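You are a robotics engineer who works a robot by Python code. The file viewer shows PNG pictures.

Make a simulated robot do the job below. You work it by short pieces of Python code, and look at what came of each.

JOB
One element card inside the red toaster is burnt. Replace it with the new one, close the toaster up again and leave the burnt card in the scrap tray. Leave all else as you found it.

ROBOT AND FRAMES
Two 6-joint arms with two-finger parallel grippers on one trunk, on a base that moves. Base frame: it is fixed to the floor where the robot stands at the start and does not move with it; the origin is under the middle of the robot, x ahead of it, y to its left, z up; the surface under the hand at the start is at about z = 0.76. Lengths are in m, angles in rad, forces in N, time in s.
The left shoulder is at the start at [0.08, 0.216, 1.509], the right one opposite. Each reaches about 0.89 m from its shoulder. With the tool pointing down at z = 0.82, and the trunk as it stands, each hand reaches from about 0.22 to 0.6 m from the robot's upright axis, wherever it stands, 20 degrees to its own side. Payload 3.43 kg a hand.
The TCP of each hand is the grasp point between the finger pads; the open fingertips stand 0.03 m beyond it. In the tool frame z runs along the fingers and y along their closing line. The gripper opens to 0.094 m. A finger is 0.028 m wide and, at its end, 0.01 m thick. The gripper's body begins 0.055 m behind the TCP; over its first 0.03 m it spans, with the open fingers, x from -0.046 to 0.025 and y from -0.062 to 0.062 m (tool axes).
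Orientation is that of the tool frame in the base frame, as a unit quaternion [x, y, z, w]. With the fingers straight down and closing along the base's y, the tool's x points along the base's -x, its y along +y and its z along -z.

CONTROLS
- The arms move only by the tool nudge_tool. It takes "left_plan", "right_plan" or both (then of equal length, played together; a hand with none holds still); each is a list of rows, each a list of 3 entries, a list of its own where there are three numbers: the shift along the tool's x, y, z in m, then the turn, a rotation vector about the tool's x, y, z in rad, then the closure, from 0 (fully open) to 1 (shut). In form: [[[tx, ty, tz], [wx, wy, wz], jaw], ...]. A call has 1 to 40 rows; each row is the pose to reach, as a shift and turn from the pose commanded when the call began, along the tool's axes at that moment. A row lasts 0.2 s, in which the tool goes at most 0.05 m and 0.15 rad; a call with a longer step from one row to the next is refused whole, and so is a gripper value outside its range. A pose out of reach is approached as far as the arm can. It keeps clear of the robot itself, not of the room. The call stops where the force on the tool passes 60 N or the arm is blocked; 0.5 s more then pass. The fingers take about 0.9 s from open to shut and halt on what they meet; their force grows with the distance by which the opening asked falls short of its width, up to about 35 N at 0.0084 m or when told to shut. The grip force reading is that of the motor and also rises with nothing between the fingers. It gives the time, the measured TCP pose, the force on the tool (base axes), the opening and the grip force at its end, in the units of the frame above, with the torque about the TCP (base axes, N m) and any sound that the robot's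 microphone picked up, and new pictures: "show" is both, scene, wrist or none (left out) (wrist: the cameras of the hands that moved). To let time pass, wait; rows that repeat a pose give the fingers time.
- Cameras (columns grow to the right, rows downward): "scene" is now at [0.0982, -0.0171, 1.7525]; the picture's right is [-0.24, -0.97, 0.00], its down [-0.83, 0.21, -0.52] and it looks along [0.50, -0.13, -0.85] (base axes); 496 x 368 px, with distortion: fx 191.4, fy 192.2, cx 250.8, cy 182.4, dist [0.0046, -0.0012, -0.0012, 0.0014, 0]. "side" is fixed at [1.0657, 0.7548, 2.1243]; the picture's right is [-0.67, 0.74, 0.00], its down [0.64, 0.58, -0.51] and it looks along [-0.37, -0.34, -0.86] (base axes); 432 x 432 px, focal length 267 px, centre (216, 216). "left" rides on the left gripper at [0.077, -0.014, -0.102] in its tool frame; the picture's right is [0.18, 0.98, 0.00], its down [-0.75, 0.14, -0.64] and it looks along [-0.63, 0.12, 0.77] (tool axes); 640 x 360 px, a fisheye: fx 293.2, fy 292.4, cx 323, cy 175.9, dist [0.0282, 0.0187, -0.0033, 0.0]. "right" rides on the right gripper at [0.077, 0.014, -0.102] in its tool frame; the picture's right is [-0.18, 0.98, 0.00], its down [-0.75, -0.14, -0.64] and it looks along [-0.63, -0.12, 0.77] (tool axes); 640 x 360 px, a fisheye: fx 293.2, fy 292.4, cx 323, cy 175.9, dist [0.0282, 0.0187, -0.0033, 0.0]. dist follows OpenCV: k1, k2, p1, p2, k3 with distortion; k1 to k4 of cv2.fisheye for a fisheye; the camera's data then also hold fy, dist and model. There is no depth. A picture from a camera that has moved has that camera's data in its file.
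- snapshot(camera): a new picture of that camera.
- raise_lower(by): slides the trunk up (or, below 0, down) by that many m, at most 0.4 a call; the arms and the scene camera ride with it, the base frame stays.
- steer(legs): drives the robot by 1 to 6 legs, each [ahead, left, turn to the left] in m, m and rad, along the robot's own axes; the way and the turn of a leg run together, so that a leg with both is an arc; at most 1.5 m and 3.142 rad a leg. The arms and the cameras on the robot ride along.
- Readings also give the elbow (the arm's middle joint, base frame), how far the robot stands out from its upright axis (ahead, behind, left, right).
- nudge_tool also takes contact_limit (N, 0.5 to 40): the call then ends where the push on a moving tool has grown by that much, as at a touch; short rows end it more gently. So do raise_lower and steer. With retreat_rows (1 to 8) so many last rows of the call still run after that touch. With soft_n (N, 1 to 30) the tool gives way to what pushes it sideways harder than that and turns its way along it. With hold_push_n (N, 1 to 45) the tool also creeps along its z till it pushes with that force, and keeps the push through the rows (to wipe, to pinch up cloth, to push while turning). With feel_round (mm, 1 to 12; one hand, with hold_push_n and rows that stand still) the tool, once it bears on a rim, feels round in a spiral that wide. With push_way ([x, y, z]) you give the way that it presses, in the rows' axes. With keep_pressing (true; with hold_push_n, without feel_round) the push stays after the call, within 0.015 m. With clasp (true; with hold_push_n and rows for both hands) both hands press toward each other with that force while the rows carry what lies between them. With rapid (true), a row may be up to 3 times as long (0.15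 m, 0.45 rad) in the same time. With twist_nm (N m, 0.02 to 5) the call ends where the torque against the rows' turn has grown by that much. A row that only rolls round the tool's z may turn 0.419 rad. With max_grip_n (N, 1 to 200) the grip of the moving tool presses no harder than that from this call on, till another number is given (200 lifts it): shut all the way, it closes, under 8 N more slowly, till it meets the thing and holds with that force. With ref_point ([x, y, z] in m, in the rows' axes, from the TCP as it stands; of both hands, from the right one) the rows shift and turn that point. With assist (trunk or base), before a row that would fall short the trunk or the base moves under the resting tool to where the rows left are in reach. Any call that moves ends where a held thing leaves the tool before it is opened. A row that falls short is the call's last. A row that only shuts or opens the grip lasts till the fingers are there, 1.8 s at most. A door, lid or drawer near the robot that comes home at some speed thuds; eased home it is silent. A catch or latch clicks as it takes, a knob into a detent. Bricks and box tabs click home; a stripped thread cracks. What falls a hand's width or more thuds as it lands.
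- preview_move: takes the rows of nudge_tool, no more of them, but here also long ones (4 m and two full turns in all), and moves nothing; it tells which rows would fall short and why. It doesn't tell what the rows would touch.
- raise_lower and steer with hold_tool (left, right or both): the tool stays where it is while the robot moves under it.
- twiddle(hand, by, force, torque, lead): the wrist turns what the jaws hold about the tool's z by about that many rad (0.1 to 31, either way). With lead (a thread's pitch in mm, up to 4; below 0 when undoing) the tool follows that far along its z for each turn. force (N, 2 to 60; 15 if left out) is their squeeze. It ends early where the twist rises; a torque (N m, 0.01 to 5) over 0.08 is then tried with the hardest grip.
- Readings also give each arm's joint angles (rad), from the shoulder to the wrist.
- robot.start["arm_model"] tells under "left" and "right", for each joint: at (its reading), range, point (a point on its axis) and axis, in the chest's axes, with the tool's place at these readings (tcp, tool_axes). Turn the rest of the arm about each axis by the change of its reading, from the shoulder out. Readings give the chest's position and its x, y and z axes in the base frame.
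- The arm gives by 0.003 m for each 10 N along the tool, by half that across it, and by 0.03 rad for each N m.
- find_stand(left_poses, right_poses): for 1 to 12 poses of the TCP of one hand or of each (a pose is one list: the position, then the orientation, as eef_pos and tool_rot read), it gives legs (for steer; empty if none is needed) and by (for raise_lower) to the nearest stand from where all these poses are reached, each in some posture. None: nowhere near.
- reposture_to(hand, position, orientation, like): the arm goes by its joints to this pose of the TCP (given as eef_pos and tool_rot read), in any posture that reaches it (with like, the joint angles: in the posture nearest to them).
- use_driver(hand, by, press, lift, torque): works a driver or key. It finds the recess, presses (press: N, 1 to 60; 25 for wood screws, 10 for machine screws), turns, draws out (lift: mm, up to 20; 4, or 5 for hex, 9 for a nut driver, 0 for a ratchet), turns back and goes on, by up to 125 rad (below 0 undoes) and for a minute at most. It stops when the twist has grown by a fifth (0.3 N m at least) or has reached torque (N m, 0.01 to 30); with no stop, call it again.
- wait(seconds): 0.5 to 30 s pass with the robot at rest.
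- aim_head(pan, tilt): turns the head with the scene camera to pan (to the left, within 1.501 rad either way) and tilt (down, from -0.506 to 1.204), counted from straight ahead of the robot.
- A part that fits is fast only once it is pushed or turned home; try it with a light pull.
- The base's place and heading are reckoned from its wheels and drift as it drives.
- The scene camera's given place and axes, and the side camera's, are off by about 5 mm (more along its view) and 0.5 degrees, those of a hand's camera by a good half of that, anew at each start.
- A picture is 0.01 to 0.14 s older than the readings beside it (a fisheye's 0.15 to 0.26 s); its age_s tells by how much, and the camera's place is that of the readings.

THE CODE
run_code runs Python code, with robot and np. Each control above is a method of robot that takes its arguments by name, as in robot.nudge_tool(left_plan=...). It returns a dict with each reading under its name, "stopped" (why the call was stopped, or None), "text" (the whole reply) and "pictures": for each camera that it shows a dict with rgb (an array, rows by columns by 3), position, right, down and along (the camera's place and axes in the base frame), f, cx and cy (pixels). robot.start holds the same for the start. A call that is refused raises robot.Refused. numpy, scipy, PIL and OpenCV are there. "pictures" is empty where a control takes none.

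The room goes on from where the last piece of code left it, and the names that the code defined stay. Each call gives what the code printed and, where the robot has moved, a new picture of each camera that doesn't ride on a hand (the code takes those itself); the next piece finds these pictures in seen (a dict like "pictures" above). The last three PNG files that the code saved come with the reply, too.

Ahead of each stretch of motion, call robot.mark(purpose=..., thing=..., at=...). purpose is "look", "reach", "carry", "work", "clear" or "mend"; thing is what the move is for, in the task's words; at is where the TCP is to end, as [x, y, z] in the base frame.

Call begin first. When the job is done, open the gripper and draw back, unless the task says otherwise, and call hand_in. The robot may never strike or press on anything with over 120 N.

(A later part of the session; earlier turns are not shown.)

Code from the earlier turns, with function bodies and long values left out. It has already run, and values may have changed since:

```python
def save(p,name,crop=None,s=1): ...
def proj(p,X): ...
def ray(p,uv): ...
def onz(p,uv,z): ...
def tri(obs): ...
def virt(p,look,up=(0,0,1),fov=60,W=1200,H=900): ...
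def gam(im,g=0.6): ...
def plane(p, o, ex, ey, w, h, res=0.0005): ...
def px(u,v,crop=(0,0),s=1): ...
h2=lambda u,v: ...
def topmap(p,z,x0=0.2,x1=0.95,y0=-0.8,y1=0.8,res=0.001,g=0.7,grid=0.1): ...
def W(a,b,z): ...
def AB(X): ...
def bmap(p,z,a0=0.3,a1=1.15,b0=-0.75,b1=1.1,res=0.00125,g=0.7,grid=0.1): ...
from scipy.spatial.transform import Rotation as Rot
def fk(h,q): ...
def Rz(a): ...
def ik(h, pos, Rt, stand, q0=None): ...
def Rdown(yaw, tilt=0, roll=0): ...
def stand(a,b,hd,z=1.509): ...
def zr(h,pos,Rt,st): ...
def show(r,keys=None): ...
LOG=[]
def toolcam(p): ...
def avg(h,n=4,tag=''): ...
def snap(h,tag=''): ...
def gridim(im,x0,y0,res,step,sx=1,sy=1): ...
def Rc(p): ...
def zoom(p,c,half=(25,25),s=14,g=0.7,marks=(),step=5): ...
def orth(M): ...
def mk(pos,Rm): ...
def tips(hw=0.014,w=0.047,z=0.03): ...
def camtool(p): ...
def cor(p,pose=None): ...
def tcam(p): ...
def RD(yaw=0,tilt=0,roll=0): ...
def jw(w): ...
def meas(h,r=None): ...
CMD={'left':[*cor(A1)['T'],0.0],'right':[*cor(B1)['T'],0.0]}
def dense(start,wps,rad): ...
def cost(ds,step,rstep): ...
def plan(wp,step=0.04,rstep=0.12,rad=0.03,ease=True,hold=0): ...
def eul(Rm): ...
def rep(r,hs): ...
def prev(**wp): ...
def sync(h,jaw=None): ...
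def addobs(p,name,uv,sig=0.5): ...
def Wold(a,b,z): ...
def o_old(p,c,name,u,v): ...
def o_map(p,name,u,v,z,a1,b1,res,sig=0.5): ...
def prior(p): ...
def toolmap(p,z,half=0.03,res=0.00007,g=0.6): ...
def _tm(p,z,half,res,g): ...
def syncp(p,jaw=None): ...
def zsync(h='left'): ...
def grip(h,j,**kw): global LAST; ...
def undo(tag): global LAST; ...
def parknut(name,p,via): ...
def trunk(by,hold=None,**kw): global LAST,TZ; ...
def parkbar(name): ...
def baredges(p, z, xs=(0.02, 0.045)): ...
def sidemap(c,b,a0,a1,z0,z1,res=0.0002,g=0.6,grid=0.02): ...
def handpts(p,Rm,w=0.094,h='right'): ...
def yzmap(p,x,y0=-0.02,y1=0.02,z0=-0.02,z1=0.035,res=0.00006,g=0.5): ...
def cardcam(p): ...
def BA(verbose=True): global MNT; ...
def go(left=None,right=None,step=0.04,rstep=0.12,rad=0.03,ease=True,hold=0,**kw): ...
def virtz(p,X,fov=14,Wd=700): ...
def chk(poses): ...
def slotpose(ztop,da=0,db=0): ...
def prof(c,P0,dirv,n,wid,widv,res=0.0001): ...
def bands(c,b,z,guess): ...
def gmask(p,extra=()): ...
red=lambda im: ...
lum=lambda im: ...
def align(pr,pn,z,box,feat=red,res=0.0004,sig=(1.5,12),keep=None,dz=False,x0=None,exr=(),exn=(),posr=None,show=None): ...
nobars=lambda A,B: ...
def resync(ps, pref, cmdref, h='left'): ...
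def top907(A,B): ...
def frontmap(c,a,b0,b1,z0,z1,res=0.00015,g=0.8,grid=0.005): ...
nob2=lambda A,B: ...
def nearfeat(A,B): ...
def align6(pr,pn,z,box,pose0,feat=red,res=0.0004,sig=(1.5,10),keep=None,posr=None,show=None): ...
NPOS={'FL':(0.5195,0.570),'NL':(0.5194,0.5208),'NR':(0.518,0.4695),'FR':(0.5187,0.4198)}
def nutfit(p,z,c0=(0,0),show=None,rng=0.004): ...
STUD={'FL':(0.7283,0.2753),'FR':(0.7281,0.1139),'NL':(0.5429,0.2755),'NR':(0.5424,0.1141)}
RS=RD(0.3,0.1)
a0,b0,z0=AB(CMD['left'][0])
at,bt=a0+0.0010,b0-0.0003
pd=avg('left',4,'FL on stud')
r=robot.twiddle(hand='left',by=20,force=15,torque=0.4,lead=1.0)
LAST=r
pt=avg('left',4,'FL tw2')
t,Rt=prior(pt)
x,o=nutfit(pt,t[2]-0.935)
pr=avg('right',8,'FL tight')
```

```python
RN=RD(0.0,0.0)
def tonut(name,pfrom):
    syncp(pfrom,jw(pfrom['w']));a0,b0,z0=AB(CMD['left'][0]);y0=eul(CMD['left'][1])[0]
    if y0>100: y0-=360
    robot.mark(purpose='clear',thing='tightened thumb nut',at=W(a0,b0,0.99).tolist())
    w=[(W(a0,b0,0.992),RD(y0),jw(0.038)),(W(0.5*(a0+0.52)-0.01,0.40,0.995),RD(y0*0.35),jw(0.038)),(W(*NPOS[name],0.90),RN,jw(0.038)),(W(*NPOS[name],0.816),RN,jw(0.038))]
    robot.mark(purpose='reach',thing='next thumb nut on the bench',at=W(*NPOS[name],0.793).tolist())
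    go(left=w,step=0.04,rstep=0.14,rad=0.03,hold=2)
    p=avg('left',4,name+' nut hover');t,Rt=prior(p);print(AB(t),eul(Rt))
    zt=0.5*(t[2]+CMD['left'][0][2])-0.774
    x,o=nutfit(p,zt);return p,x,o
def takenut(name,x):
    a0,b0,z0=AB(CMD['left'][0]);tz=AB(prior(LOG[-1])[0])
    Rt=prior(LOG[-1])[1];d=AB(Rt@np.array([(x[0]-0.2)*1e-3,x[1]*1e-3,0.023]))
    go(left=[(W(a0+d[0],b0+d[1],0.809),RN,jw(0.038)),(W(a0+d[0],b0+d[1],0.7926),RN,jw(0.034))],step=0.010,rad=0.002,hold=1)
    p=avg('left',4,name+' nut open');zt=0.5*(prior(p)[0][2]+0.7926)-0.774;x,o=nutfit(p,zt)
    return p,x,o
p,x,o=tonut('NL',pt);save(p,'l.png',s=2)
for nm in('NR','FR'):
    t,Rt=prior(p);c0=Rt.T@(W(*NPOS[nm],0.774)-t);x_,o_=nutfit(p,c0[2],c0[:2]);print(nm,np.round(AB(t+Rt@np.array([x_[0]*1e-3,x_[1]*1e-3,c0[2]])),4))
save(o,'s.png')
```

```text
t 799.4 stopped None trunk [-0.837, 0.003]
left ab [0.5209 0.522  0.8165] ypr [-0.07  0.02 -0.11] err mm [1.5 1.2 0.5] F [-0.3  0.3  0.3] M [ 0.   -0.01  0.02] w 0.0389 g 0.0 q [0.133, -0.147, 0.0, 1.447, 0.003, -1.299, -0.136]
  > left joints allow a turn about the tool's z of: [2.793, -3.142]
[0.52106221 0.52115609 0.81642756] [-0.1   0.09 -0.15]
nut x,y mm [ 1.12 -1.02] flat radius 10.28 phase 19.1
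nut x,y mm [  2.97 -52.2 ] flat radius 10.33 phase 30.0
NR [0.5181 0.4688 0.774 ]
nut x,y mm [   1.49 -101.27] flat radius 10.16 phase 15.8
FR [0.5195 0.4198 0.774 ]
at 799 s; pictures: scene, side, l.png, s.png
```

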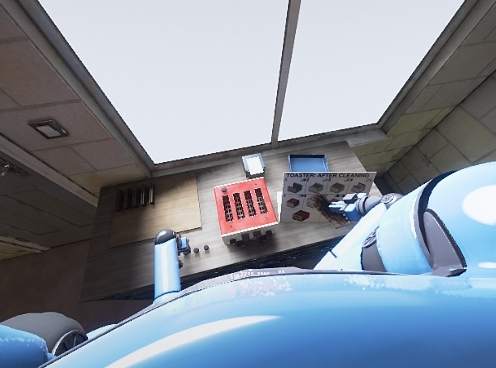

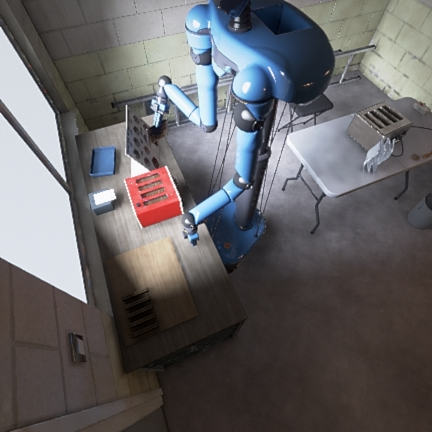

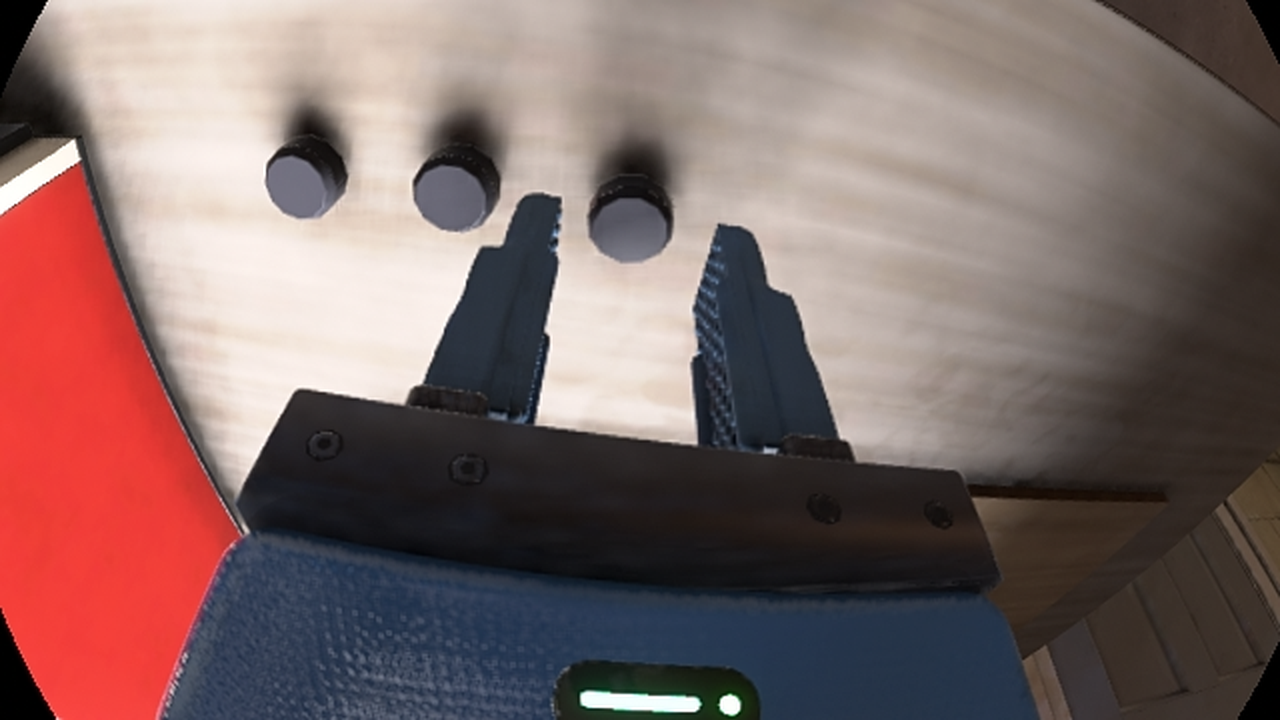

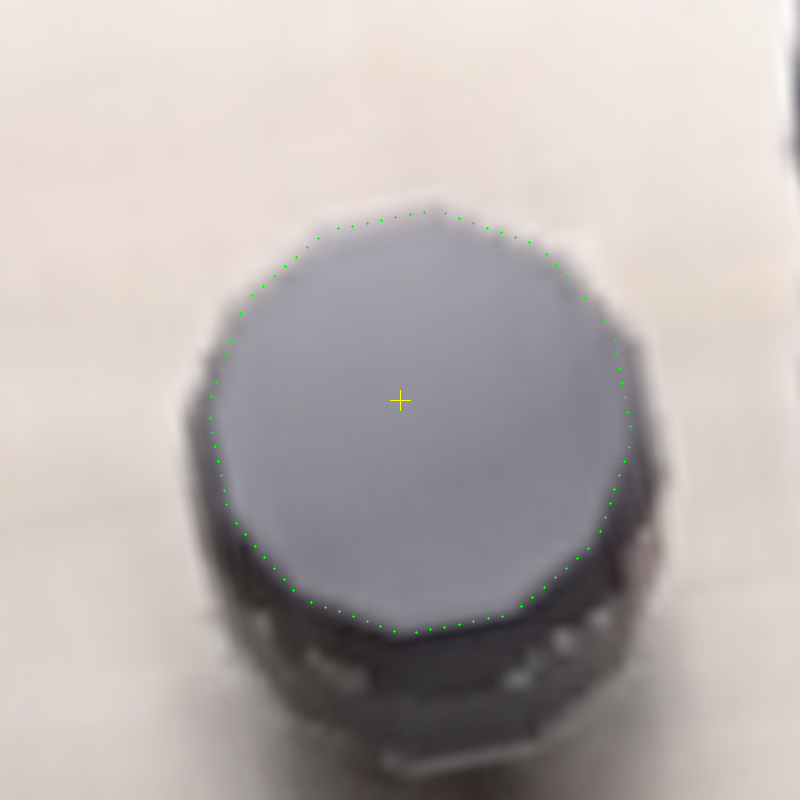

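```python
def tostud(name,RS):
    a0,b0,z0=AB(CMD['left'][0]);s=STUD[name]
    robot.mark(purpose='carry',thing='thumb nut onto its stud',at=W(*s,0.958).tolist())
    via=(0.52+0.25*(s[0]-0.52),min(b0-0.05,0.42))
    w=[(W(a0,b0,0.92),RN,1.0),(W(*via,1.0),RS,1.0),(W(*s,1.005),RS,1.0),(W(*s,0.999),RS,1.0)]
    go(left=w,step=0.04,rad=0.035,hold=2)
    ph=avg('left',6,name+' over stud');t,Rt=prior(ph);print(AB(t),eul(Rt))
    xg,o=nutfit(ph,0.0187);z=0.5*(t[2]+0.999)
    save(ph,'l.png',s=2);save(np.hstack([toolmap(ph,z-0.927,0.015,0.00004),toolmap(ph,z-0.9185,0.015,0.00004)]),'s.png')
    return ph
p,x,o=takenut('NL',x)
if abs(x[0]-0.2)<0.7 and abs(x[1])<1.0:
    grip('left',1.0);pn=avg('left',3,'NL nut gripped');xg,o=nutfit(pn,0.0187)
    if abs(xg[0]-0.2)<0.8: ph=tostud('NL',RN)
save(o,'r.png')
```

```text
t 800.6 stopped None trunk [-0.837, 0.003]
left ab [0.5189 0.5203 0.7922] ypr [-0.18 -0.09 -0.14] err mm [ 0.4  0.5 -0.4] F [0.1 0.  0.2] M [0.03 0.03 0.  ] w 0.034 g 0.1 q [0.129, -0.119, 0.0, 1.339, 0.003, -1.22, -0.133]
  > left joints allow a turn about the tool's z of: [2.793, -3.142]
nut x,y mm [0.55 0.  ] flat radius 10.13 phase 20.3
t 801.4 stopped None trunk [-0.837, 0.003]
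left ab [0.518  0.5209 0.7929] ypr [-0.18 -0.09 -0.14] err mm [-0.5  1.2  0.3] F [ 0.3 -0.3  0.1] M [0.   0.01 0.02] w 0.0231 g 35.4 q [0.131, -0.12, 0.0, 1.34, 0.003, -1.218, -0.134]
  > left joints allow a turn about the tool's z of: [2.793, -3.142]
nut x,y mm [-0.9  -0.04] flat radius 10.21 phase 19.9
at 801 s; pictures: scene, side, r.png
```

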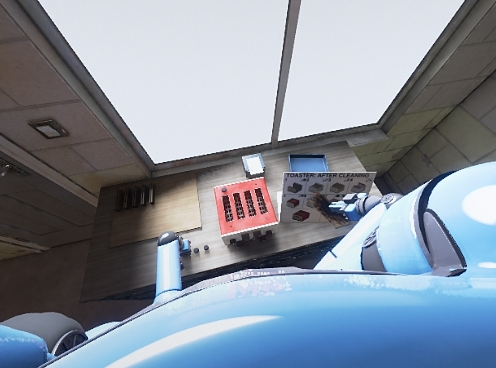

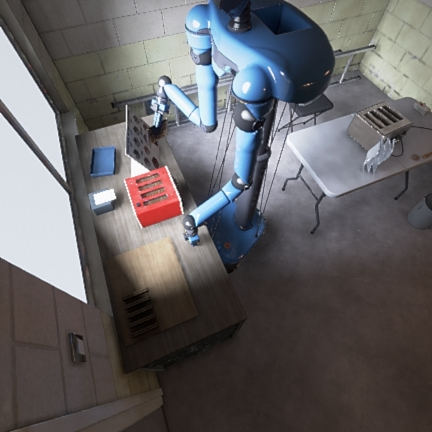

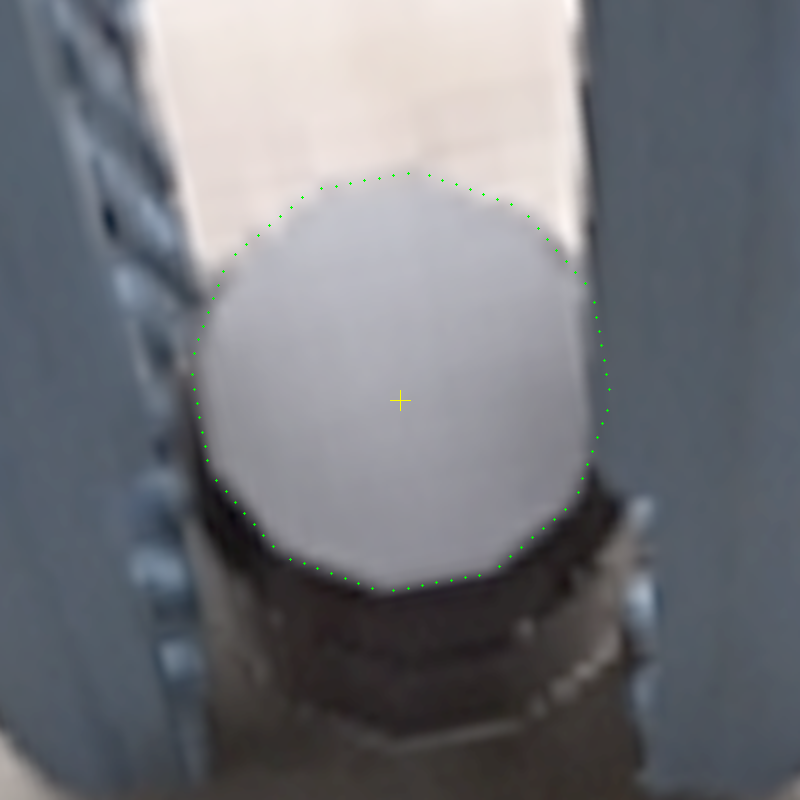

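```python
for q in (LOG[-3],LOG[-2],LOG[-1]):
    t,Rt=prior(q);print(q['tag'],np.round(AB(t),4),q['age_s'])
    for nm in('NR','FR'):
        c0=Rt.T@(W(*NPOS[nm],0.774)-t);x_,o_=nutfit(q,c0[2],c0[:2]);print('   ',nm,np.round(AB(t+Rt@np.array([x_[0]*1e-3,x_[1]*1e-3,c0[2]])),4))
save(np.hstack([toolmap(LOG[-2],0.0187,0.025,0.00006),toolmap(LOG[-1],0.0187,0.025,0.00006)]),'s.png')
```

```text
NL nut hover [0.5211 0.5212 0.8164] 0.183
nut x,y mm [  2.97 -52.2 ] flat radius 10.33 phase 30.0
    NR [0.5181 0.4688 0.774 ]
nut x,y mm [   1.49 -101.27] flat radius 10.16 phase 15.8
    FR [0.5195 0.4198 0.774 ]
NL nut open [0.5198 0.5206 0.7924] 0.177
nut x,y mm [  2.52 -50.53] flat radius 10.17 phase 0.1
    NR [0.5171 0.47   0.774 ]
nut x,y mm [  0.86 -99.14] flat radius 10.01 phase 17.5
    FR [0.5187 0.4214 0.774 ]
NL nut gripped [0.5185 0.5209 0.7926] 0.173
nut x,y mm [  1.05 -51.2 ] flat radius 10.24 phase 29.0
    NR [0.5174 0.4696 0.774 ]
nut x,y mm [  -0.56 -100.26] flat radius 10.13 phase 17.3
    FR [0.5188 0.4205 0.774 ]
at 801 s; pictures: s.png
```

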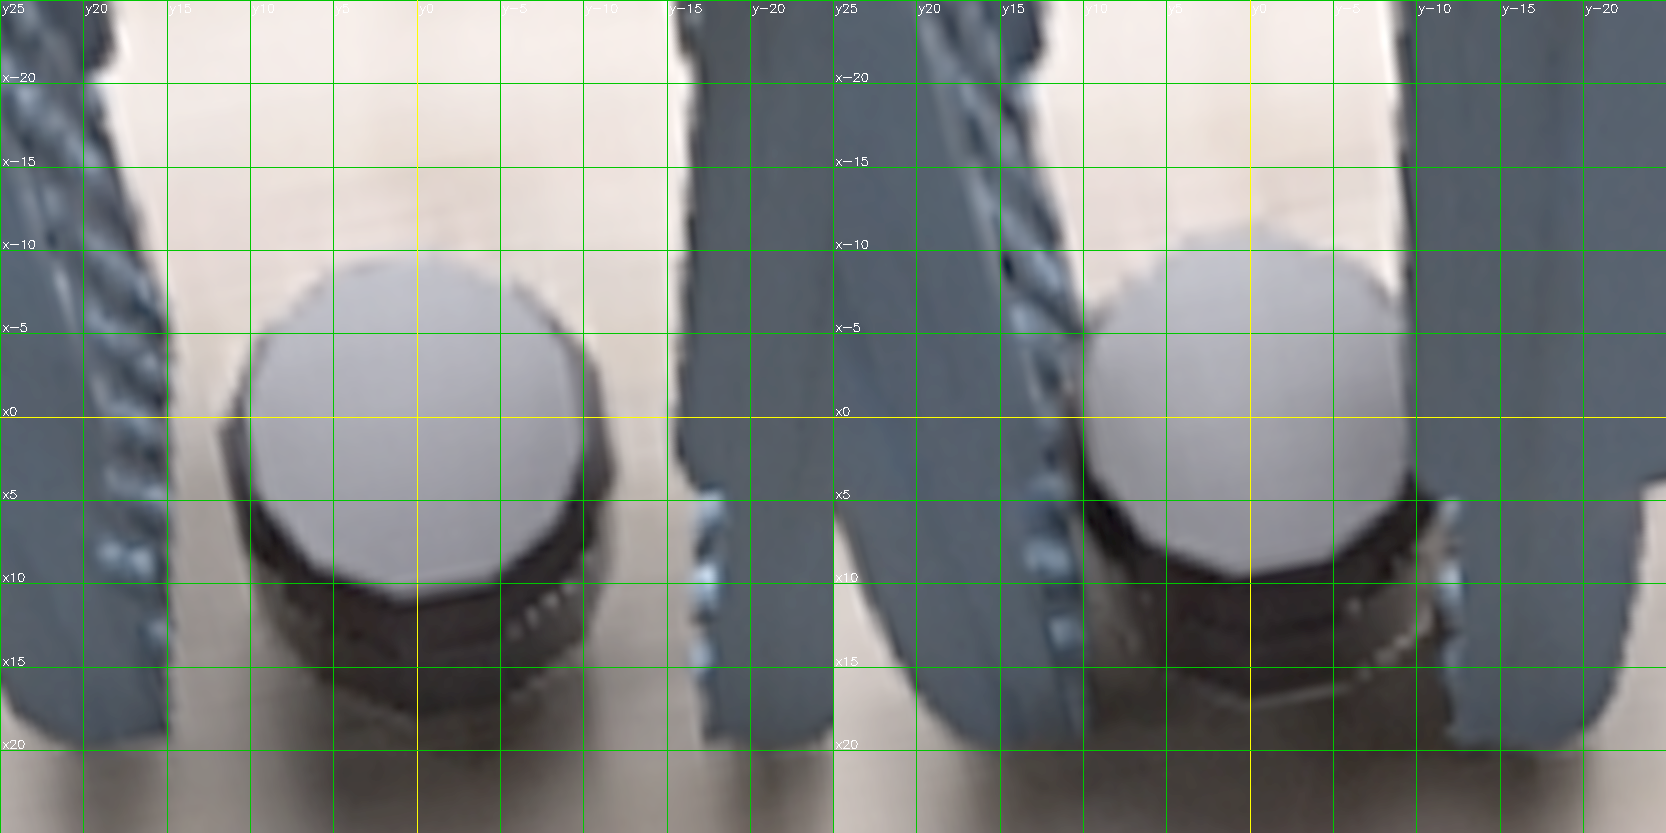

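```python
def recentre(dx):
    global LAST
    r=robot.nudge_tool(left_plan=[[[0,0,0],[0,0,0],jw(0.028)],[[dx,0,0],[0,0,0],jw(0.028)],[[dx,0,0],[0,0,0],1.0]]);LAST=r
    CMD['left'][0]=CMD['left'][0]+CMD['left'][1]@np.array([dx,0,0]);CMD['left'][2]=1.0;rep(r,['left'])
recentre(-0.0009)
pn=avg('left',3,'NL nut gripped');xg,o=nutfit(pn,0.0187)
if abs(xg[0]-0.2)<0.8: ph=tostud('NL',RN)
save(o,'r.png')
```

```text
t 803.2 stopped None trunk [-0.837, 0.003]
left ab [0.521  0.5207 0.7923] ypr [-0.18 -0.09 -0.14] err mm [ 1.6  0.9 -0.3] F [-0.5 -0.  -0.5] M [-0.03  0.05  0.  ] w 0.0231 g 34.5 q [0.127, -0.117, 0.0, 1.335, 0.003, -1.218, -0.133]
  > left joints allow a turn about the tool's z of: [2.793, -3.142]
nut x,y mm [ 0.42 -0.12] flat radius 10.24 phase 19.9
t 806.1 stopped None trunk [-0.837, 0.003]
left ab [0.5428 0.2764 0.9987] ypr [-0.07 -0.09 -0.14] err mm [-0.1  0.9 -0.3] F [-0.4  1.3 -1.5] M [-0.02  0.   -0.01] w 0.0228 g 34.9 q [-0.607, 0.04, 0.0, 1.833, 0.003, -1.871, 0.606]
  > left joints allow a turn about the tool's z of: [3.491, -2.269]
[0.54299016 0.27619892 0.9989116 ] [-0.09 -0.05 -0.19]
nut x,y mm [0.29 0.03] flat radius 10.13 phase 20.6
at 806 s; pictures: scene, side, l.png, s.png, r.png
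```

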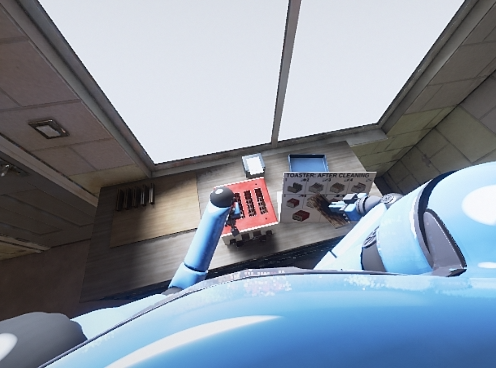

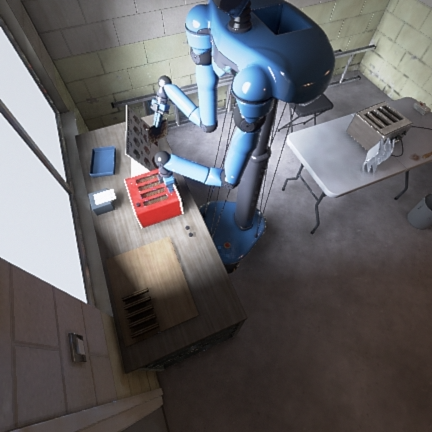

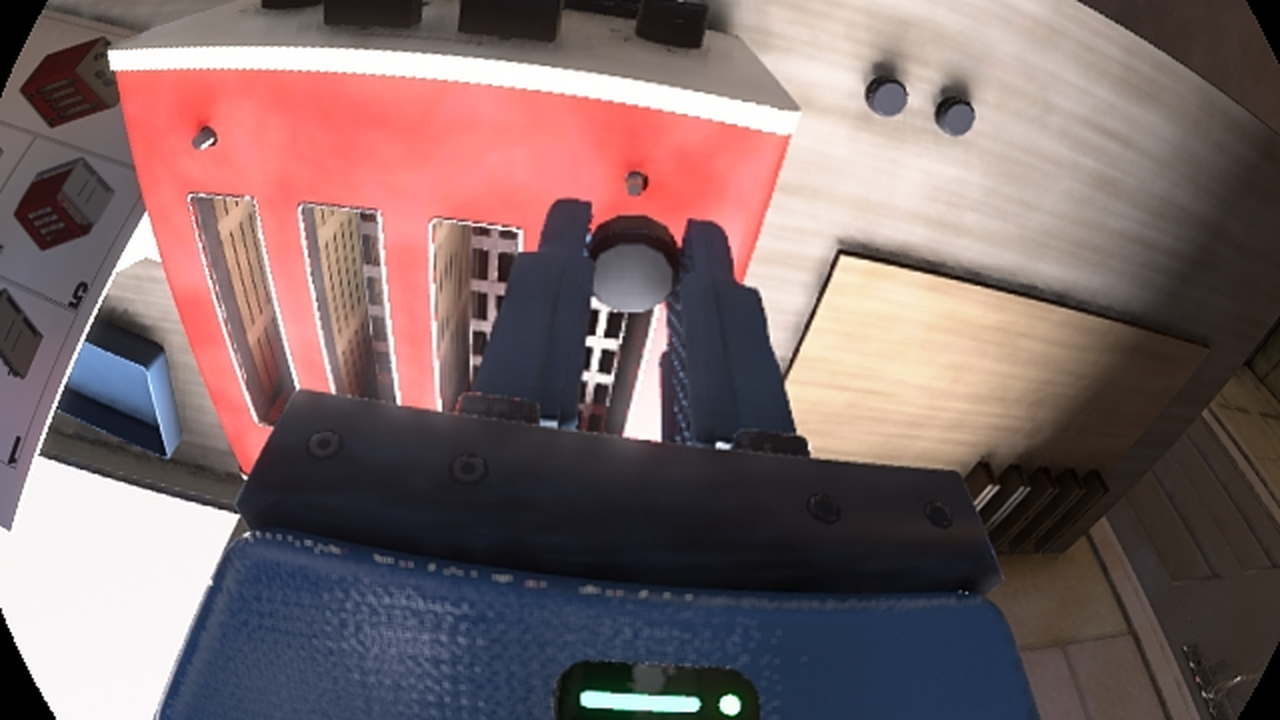

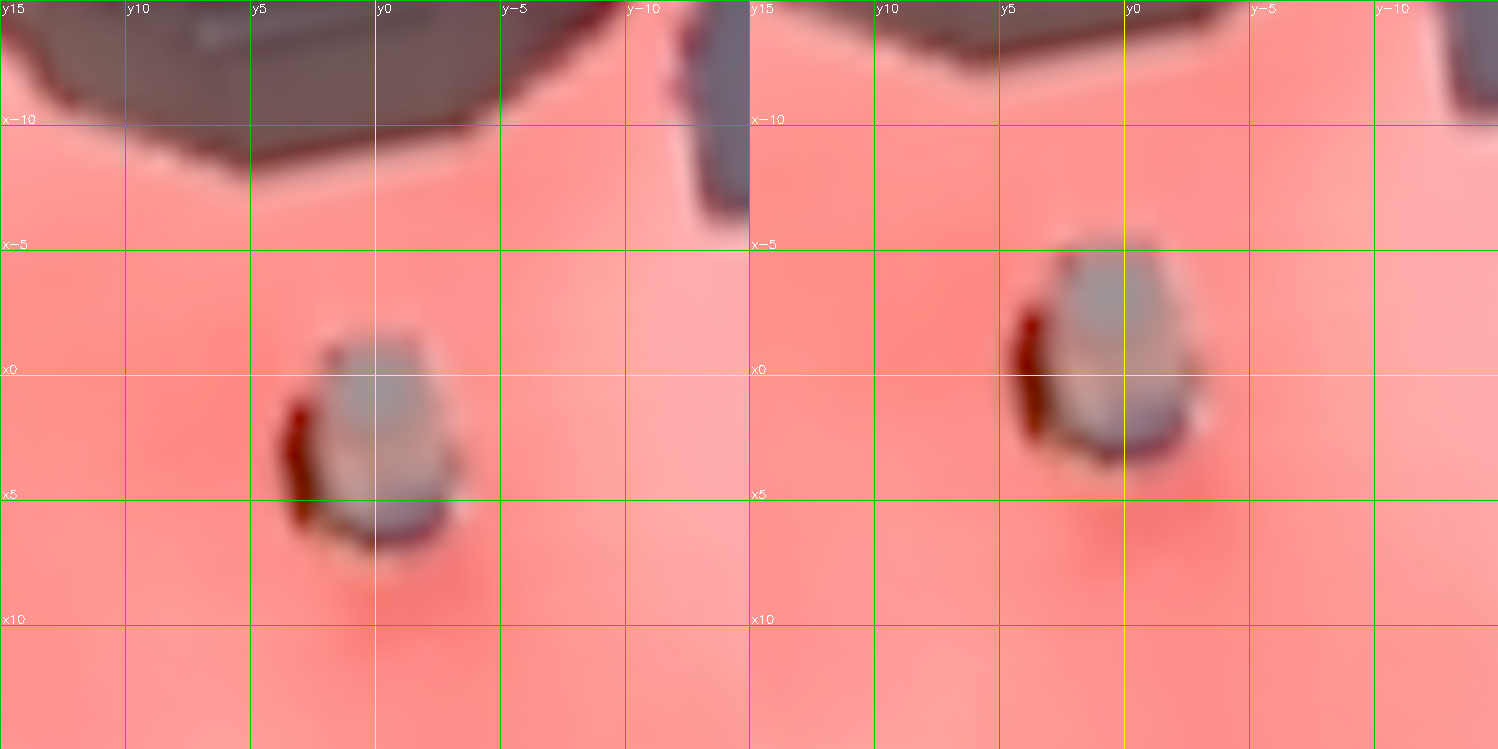

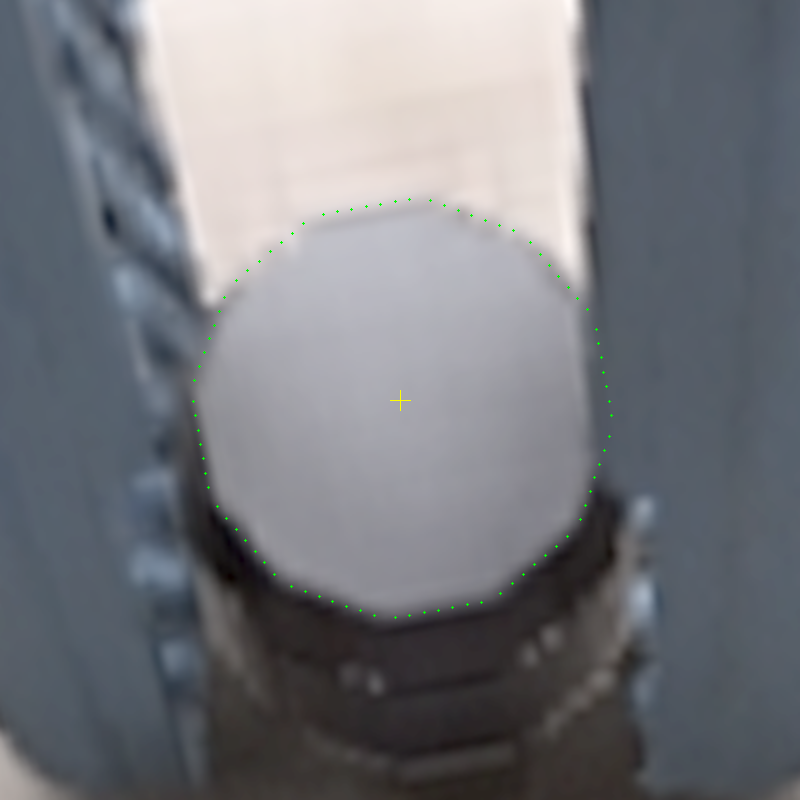

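```python
def seatnut(name,da,db,RS):
    a0,b0,z0=AB(CMD['left'][0]);at,bt=a0+da,b0+db
    go(left=[(W(at,bt,0.985),RS,1.0),(W(at,bt,0.967),RS,1.0)],step=0.015,rad=0.003)
    r=go(left=[(W(at,bt,0.950),RS,1.0)],step=0.0015,ease=False,contact_limit=3)
    z=zsync();print('contact at',z)
    pd=avg('left',3,name+' on stud');nutfit(pd,0.0187)
    return bool(r['stopped']) and 0.9562<z<0.9596 and np.hypot(*r['left_ft_force'][:2])<4
def screw(name):
    global LAST
    robot.mark(purpose='work',thing='thumb nut, screwed down tight',at=W(*STUD[name],0.9535).tolist())
    tot=0
    for i in range(2):
        r=robot.twiddle(hand='left',by=31 if i==0 else 20,force=15,torque=0.4,lead=1.0);LAST=r;rep(r,['left']);tot+=r.get('fingers rolled',0)
        pt=avg('left',4,name+' tw%d'%i);t,Rt=prior(pt);print(AB(t),eul(Rt));x,o=nutfit(pt,0.0187)
        if r['stopped'] or np.hypot(x[0],x[1])>1.8: break
    print('total',tot,'at the tight height:');x,o=nutfit(pt,t[2]-0.935);save(o,'s.png');save(pt,'l.png',s=2)
    return pt
if seatnut('NL',0,0,RN): pt=screw('NL')
```

```text
t 807.2 stopped None trunk [-0.837, 0.003]
left ab [0.5436 0.2767 0.9667] ypr [-0.18 -0.09 -0.14] err mm [ 0.7  1.2 -0.3] F [-0.6  0.8  0. ] M [-0.01 -0.   -0.04] w 0.0228 g 34.8 q [-0.609, 0.026, 0.0, 1.747, 0.003, -1.772, 0.606]
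  > left joints allow a turn about the tool's z of: [3.491, -2.269]
t 809.1 stopped stopped in row 7 (left hand): the force on the tool changed by as much as was asked; the commanded pose now lies on the row's line, as far along as the tool got trunk [-0.837, 0.003]
left ab [0.5443 0.2761 0.9586] ypr [-0.07 -0.09 -0.14] err mm [1.4 0.6 8.6] F [0.6 0.2 1.1] M [ 0.   -0.01 -0.01] w 0.0228 g 34.9 q [-0.607, 0.026, 0.0, 1.721, 0.003, -1.745, 0.604]
  > left joints allow a turn about the tool's z of: [3.491, -2.269]
  > stopped in row 7 (left hand): the force on the tool changed by as much as was asked; the commanded pose now lies on the row's line, as far along as the tool got
contact at 0.9588902338316148
nut x,y mm [0.5  0.15] flat radius 10.0 phase 17.8
t 869.2 stopped None trunk [-0.837, 0.003]
left ab [0.5436 0.2771 0.9566] ypr [179.34   0.95   0.45] err mm [ 0.7  1.6 -2.3] F [-0.   0.3 -0.3] M [ 0.04  0.01 -0.04] w 0.0374 g 0.0 q [-0.6, 0.031, 0.0, 1.707, 0.016, -1.749, -2.55]
  > fingers rolled: 18.85
  > strokes: 7
[0.54353832 0.27621896 0.95639694] [179.41   0.95   0.45]
nut x,y mm [ 0.48 -0.38] flat radius 9.88 phase 22.3
t 929.7 stopped the twist at the wrist rose to the torque asked for trunk [-0.837, 0.003]
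left ab [0.5423 0.2764 0.9532] ypr [-32.9   -0.19  -0.37] err mm [-0.6  0.9 -5.7] F [-0.7 -0.4 -0.4] M [-0.   -0.02 -0.02] w 0.0371 g 0.1 q [-0.606, 0.026, 0.0, 1.705, 0.007, -1.735, 0.035]
  > fingers rolled: 9.948
  > strokes: 7
  > stopped: the twist at the wrist rose to the torque asked for
[0.54298192 0.27607266 0.95303018] [-32.85  -0.19  -0.38]
nut x,y mm [ 0.06 -0.06] flat radius 10.06 phase 21.8
total 28.798000000000002 at the tight height:
nut x,y mm [ 0.49 -0.13] flat radius 10.01 phase 20.8
at 930 s; pictures: scene, side, s.png, l.png
```

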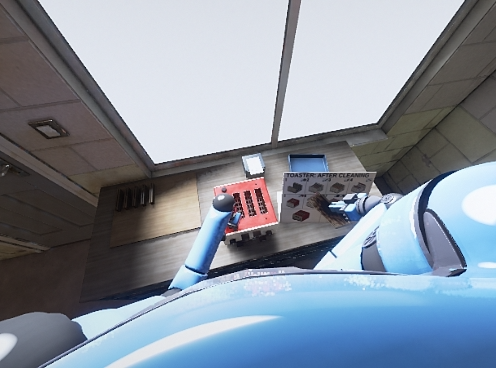

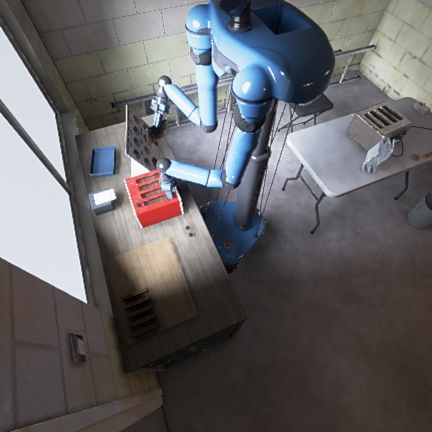

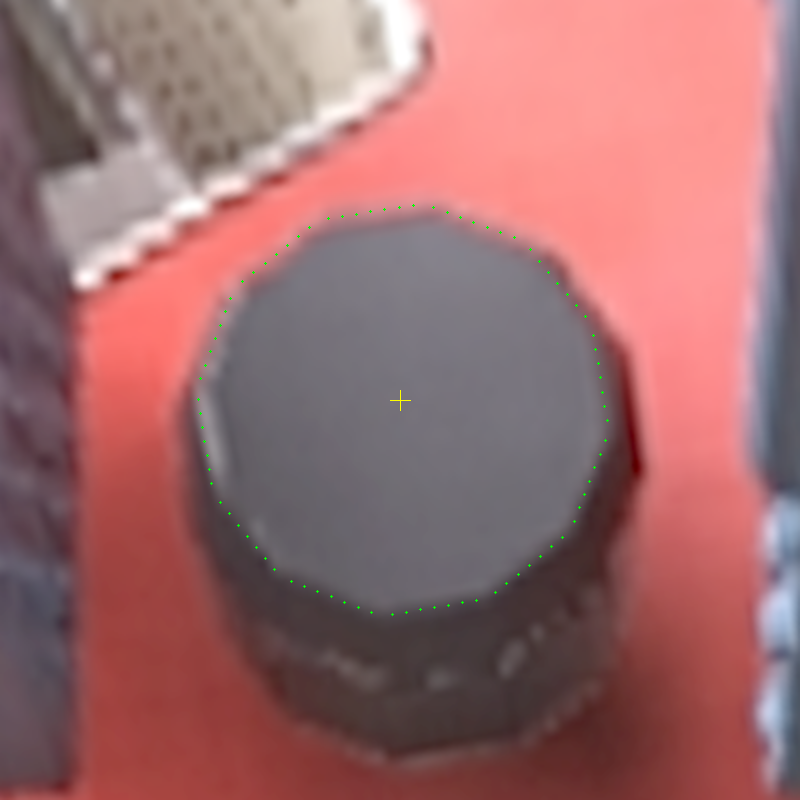

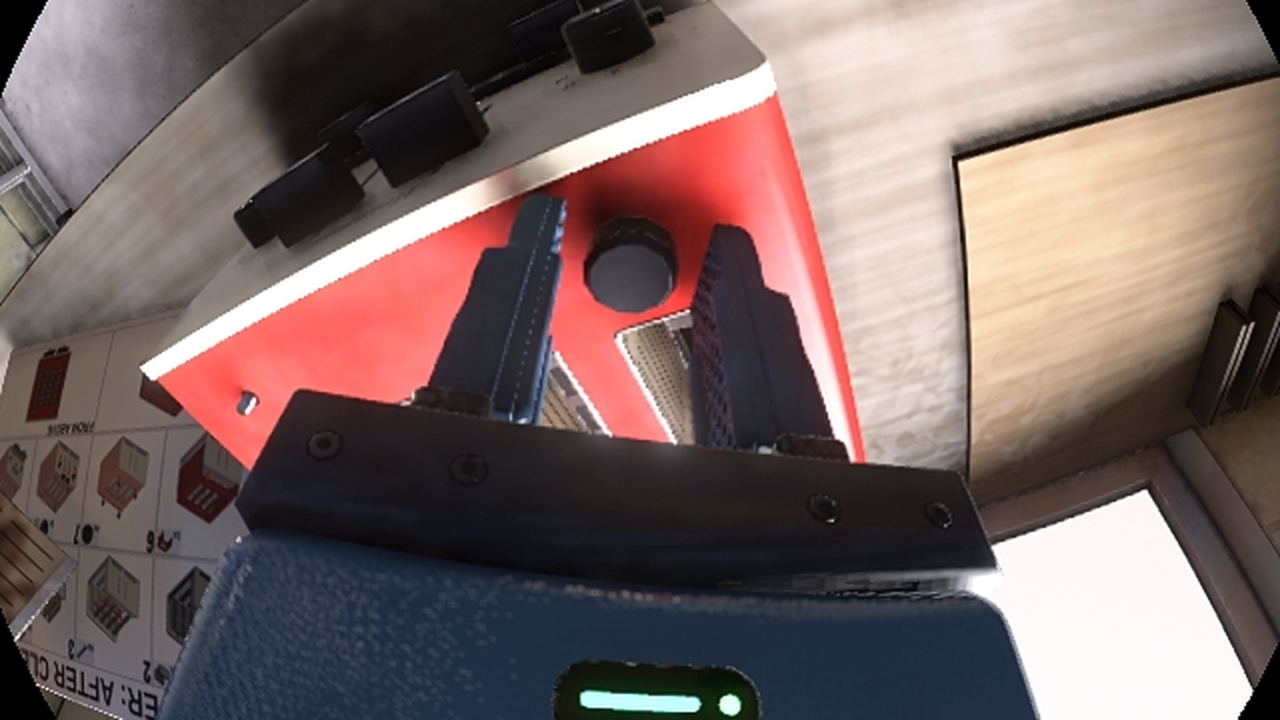

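```python
NPOS['NR']=(0.5178,0.4693);NPOS['FR']=(0.5192,0.4203)
def fetchnut(name,pfrom):
    global LAST
    syncp(pfrom,jw(pfrom['w']));a0,b0,z0=AB(CMD['left'][0]);y0=eul(CMD['left'][1])[0]
    if y0>100: y0-=360
    robot.mark(purpose='reach',thing='next thumb nut on the bench',at=W(*NPOS[name],0.793).tolist())
    w=[(W(a0,b0,0.992),RD(y0),jw(0.038)),(W(0.5*(a0+0.52)-0.005,0.385,0.992),RD(y0*0.25),jw(0.038)),(W(*NPOS[name],0.92),RN,jw(0.038)),(W(*NPOS[name],0.812),RN,jw(0.038))]
    rows,poses=plan({'left':w},0.04,0.14,0.03);p0,R0,_=CMD['left']
    rows=rows['left'][:-1]
    for z in (0.808,0.800,0.7955,0.7933,0.7929,0.7929,0.7929):
        rows.append([(R0.T@(W(*NPOS[name],z)-p0)).tolist(),Rot.from_matrix(R0.T@RN).as_rotvec().tolist(),jw(0.036)])
    t=robot.preview_move(left_plan=rows)['text'];assert 'every row is in reach' in t,t
    r=robot.nudge_tool(left_plan=rows);LAST=r;CMD['left']=[W(*NPOS[name],0.7929),RN,jw(0.036)];rep(r,['left'])
    p=avg('left',4,name+' nut open');zt=0.5*(prior(p)[0][2]+0.7929)-0.774;print(zt);x,o=nutfit(p,zt)
    d=np.array([(x[0]-0.2)*0.85e-3,x[1]*0.7e-3,0])
    if np.abs(d).max()>0.004: return p,x,o
    if np.abs(d).max()>0.0004:
        r=robot.nudge_tool(left_plan=[[d.tolist(),[0,0,0],jw(0.031)],[d.tolist(),[0,0,0],jw(0.027)],[d.tolist(),[0,0,0],1.0]]);LAST=r
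        CMD['left'][0]=CMD['left'][0]+RN@d;CMD['left'][2]=1.0;rep(r,['left'])
    else: grip('left',1.0)
    p=avg('left',3,name+' nut gripped');x,o=nutfit(p,zt);return p,x,o
# the hand's body must clear the toaster beside the last nuts
print('gap to the toaster wall at the last nut',NPOS['FR'][1]-0.062-0.322)
pn,xg,o=fetchnut('NR',pt);save(o,'r.png')
if abs(xg[0]-0.2)<0.8 and CMD['left'][2]==1.0: ph=tostud('NR',RN)
```

```text
gap to the toaster wall at the last nut 0.0363
t 933.2 stopped None trunk [-0.837, 0.003]
left ab [0.5167 0.4687 0.7937] ypr [ 0.29 -0.    0.  ] err mm [-1.1 -0.6  0.8] F [-0.5 -1.1  0.6] M [0.02 0.02 0.01] w 0.0361 g 0.0 q [-0.056, -0.133, 0.0, 1.354, 0.002, -1.222, 0.059]
  > left joints allow a turn about the tool's z of: [2.967, -2.967]
0.019412219735950975
nut x,y mm [-0.61  0.09] flat radius 10.2 phase 29.8
t 935.0 stopped None trunk [-0.837, 0.003]
left ab [0.5171 0.4685 0.7941] ypr [ 0.29 -0.    0.  ] err mm [-1.4 -0.8  1.2] F [0.9 0.6 1.3] M [-0.01 -0.   -0.02] w 0.0241 g 35.0 q [-0.058, -0.131, 0.0, 1.354, 0.002, -1.223, 0.061]
  > left joints allow a turn about the tool's z of: [2.967, -2.967]
nut x,y mm [ 0.58 -0.04] flat radius 10.22 phase 1.6
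t 938.5 stopped None trunk [-0.837, 0.003]
left ab [0.5418 0.113  1.0004] ypr [ 0.29  0.02 -0.11] err mm [-0.6 -1.1  1.4] F [-0.1 -0.4 -1.4] M [-0.03 -0.    0.03] w 0.0241 g 35.2 q [-0.894, 0.347, 0.0, 1.422, 0.002, -1.77, 0.897]
  > left joints allow a turn about the tool's z of: [3.84, -2.094]
[0.54165029 0.11327415 1.00022063] [ 0.34 -0.   -0.11]
nut x,y mm [ 1.05 -0.14] flat radius 10.03 phase 3.6
at 939 s; pictures: scene, side, r.png, l.png, s.png
```

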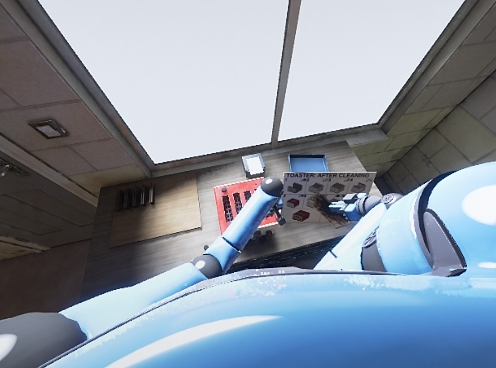

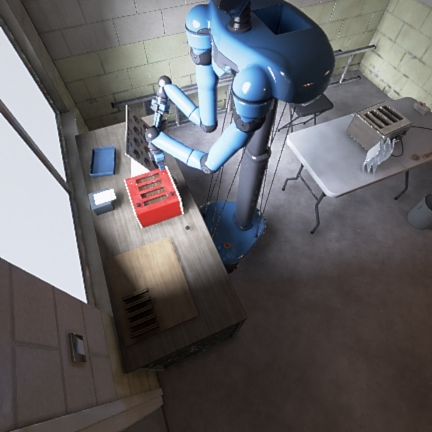

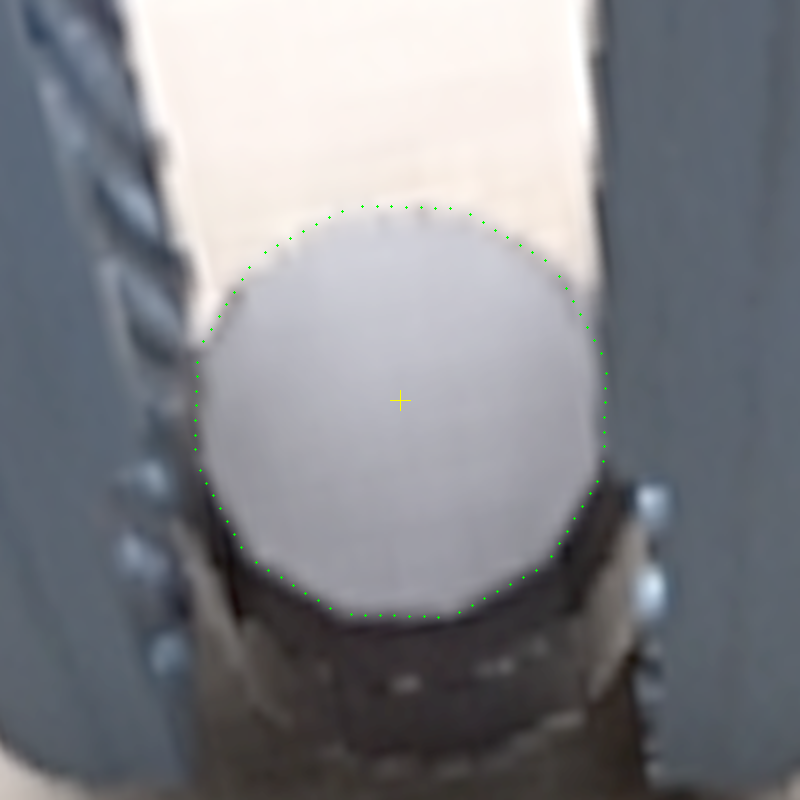

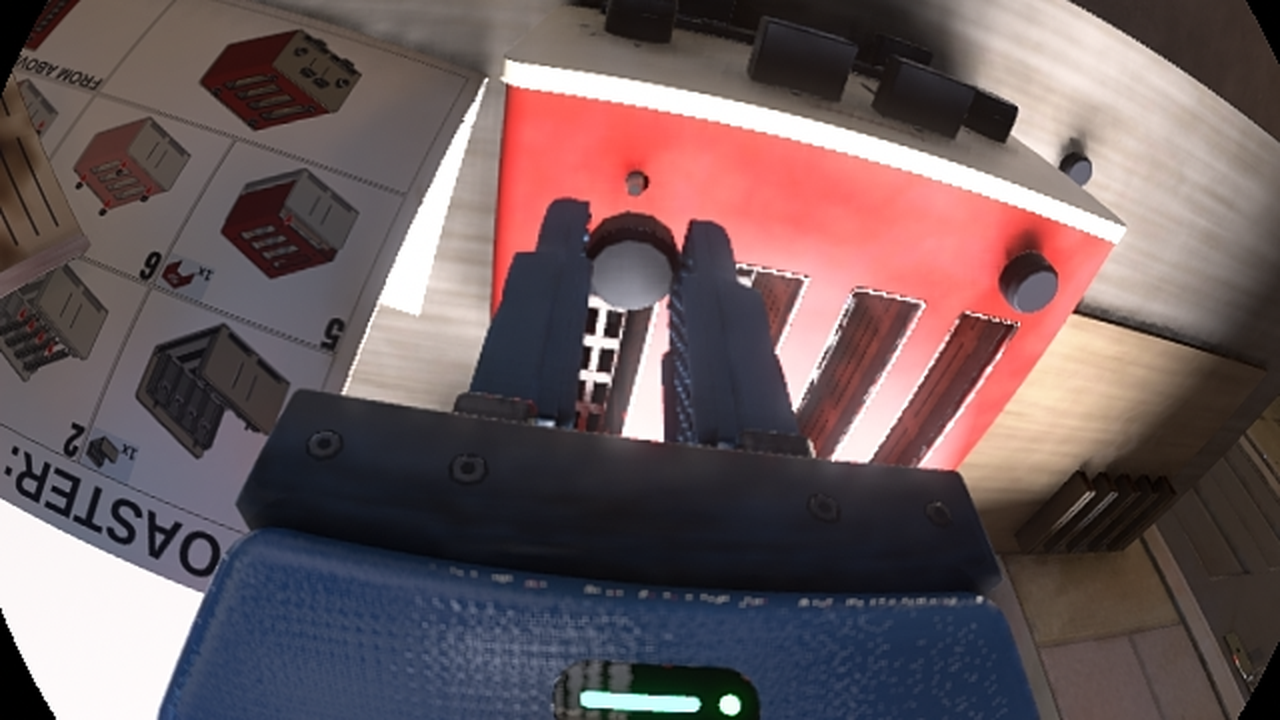

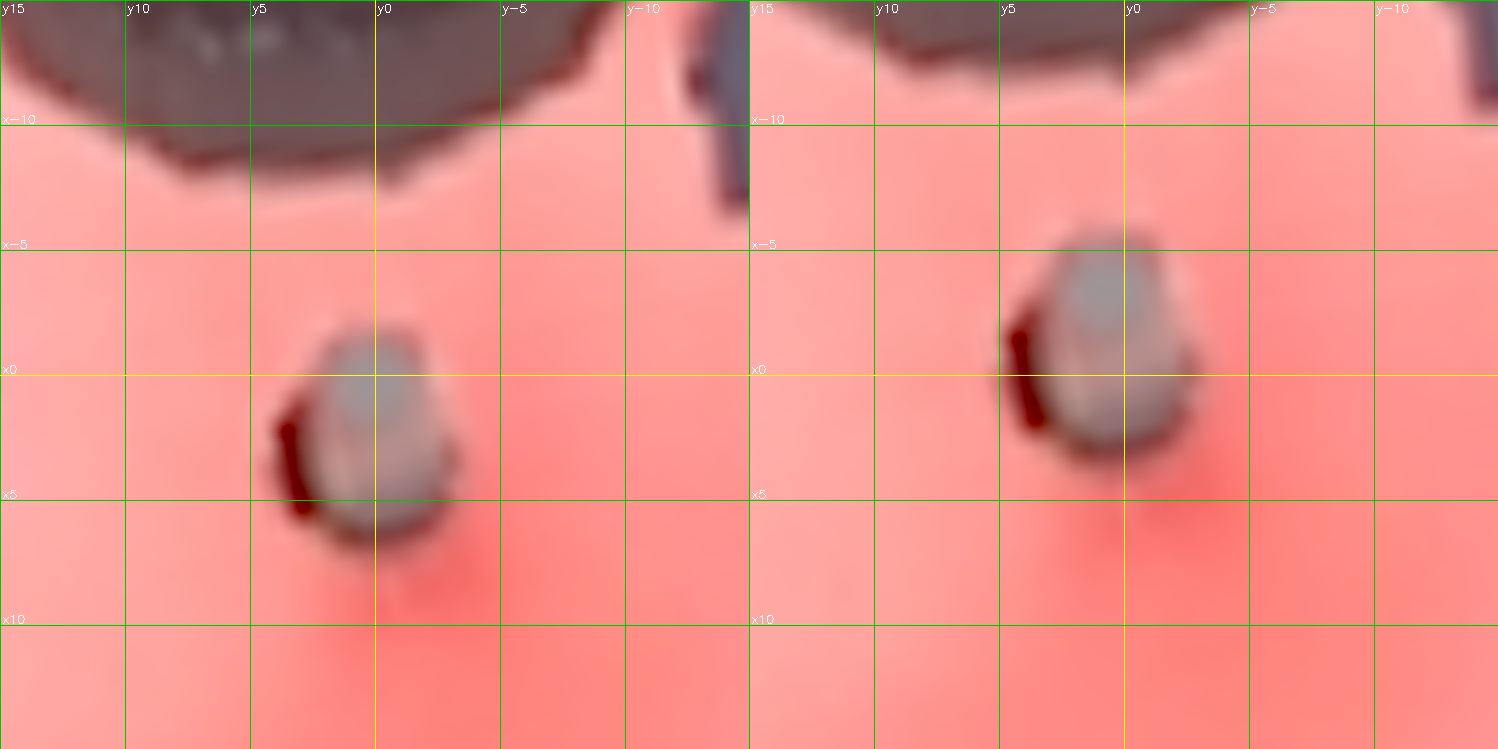

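```python
def seatnut(name,da,db,RS,zn=0.0187):
    a0,b0,z0=AB(CMD['left'][0]);at,bt=a0+da,b0+db
    go(left=[(W(at,bt,0.985),RS,1.0),(W(at,bt,0.967),RS,1.0)],step=0.015,rad=0.003)
    r=go(left=[(W(at,bt,0.950),RS,1.0)],step=0.0015,ease=False,contact_limit=3)
    z=zsync();print('contact at',z,'nut top',z-zn)
    pd=avg('left',3,name+' on stud');nutfit(pd,zn)
    return bool(r['stopped']) and 0.9372<z-zn<0.9410 and np.hypot(*r['left_ft_force'][:2])<4
if seatnut('NR',0.0003,0.0001,RN,0.0198): pt=screw('NR')
```

```text
t 939.8 stopped None trunk [-0.837, 0.003]
left ab [0.5425 0.1133 0.9676] ypr [ 0.18  0.02 -0.11] err mm [-0.2 -0.9  0.6] F [ 0.3  0.1 -0.8] M [ 0.   -0.01  0.01] w 0.0241 g 34.6 q [-0.892, 0.344, 0.0, 1.328, 0.002, -1.672, 0.895]
  > left joints allow a turn about the tool's z of: [3.84, -2.094]
t 941.8 stopped stopped in row 8 (left hand): the force on the tool changed by as much as was asked; the commanded pose now lies on the row's line, as far along as the tool got trunk [-0.837, 0.003]
left ab [0.5425 0.1132 0.9588] ypr [ 0.18 -0.    0.  ] err mm [-0.2 -1.   8.8] F [-0.8  0.1  0.7] M [ 0.01 -0.   -0.02] w 0.0241 g 35.5 q [-0.892, 0.346, 0.0, 1.299, 0.0, -1.644, 0.895]
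  > left joints allow a turn about the tool's z of: [3.84, -2.094]
  > stopped in row 8 (left hand): the force on the tool changed by as much as was asked; the commanded pose now lies on the row's line, as far along as the tool got
contact at 0.9592247258212018 nut top 0.9394247258212017
nut x,y mm [ 0.33 -0.12] flat radius 10.17 phase 1.4
t 1001.2 stopped None trunk [-0.837, 0.003]
left ab [0.5427 0.1154 0.9562] ypr [159.46   0.29   0.49] err mm [-0.   1.2 -3. ] F [ 0.   0.2 -0.1] M [-0.02 -0.07 -0.01] w 0.0382 g 0.1 q [-0.888, 0.346, 0.0, 1.292, 0.009, -1.637, -2.611]
  > fingers rolled: 19.199
  > strokes: 7
[0.54334611 0.1150009  0.95617441] [159.5    0.27   0.44]
nut x,y mm [ 0.82 -0.28] flat radius 9.99 phase 29.2
t 1051.6 stopped the twist at the wrist rose to the torque asked for trunk [-0.837, 0.003]
left ab [0.543  0.1123 0.9545] ypr [-66.62  -0.08  -0.08] err mm [ 0.3 -1.9 -4.7] F [ 0.4 -1.1  0.7] M [-0.    0.01  0.  ] w 0.038 g 0.1 q [-0.892, 0.349, 0.0, 1.281, 0.002, -1.632, -0.272]
  > fingers rolled: 6.999
  > strokes: 6
  > stopped: the twist at the wrist rose to the torque asked for
[0.54260129 0.11311663 0.95447015] [-66.61  -0.09  -0.1 ]
nut x,y mm [ 1.15 -0.19] flat radius 10.1 phase 2.7
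total 26.198 at the tight height:
nut x,y mm [ 0.67 -0.11] flat radius 10.17 phase 3.2
at 1052 s; pictures: scene, side, s.png, l.png
```

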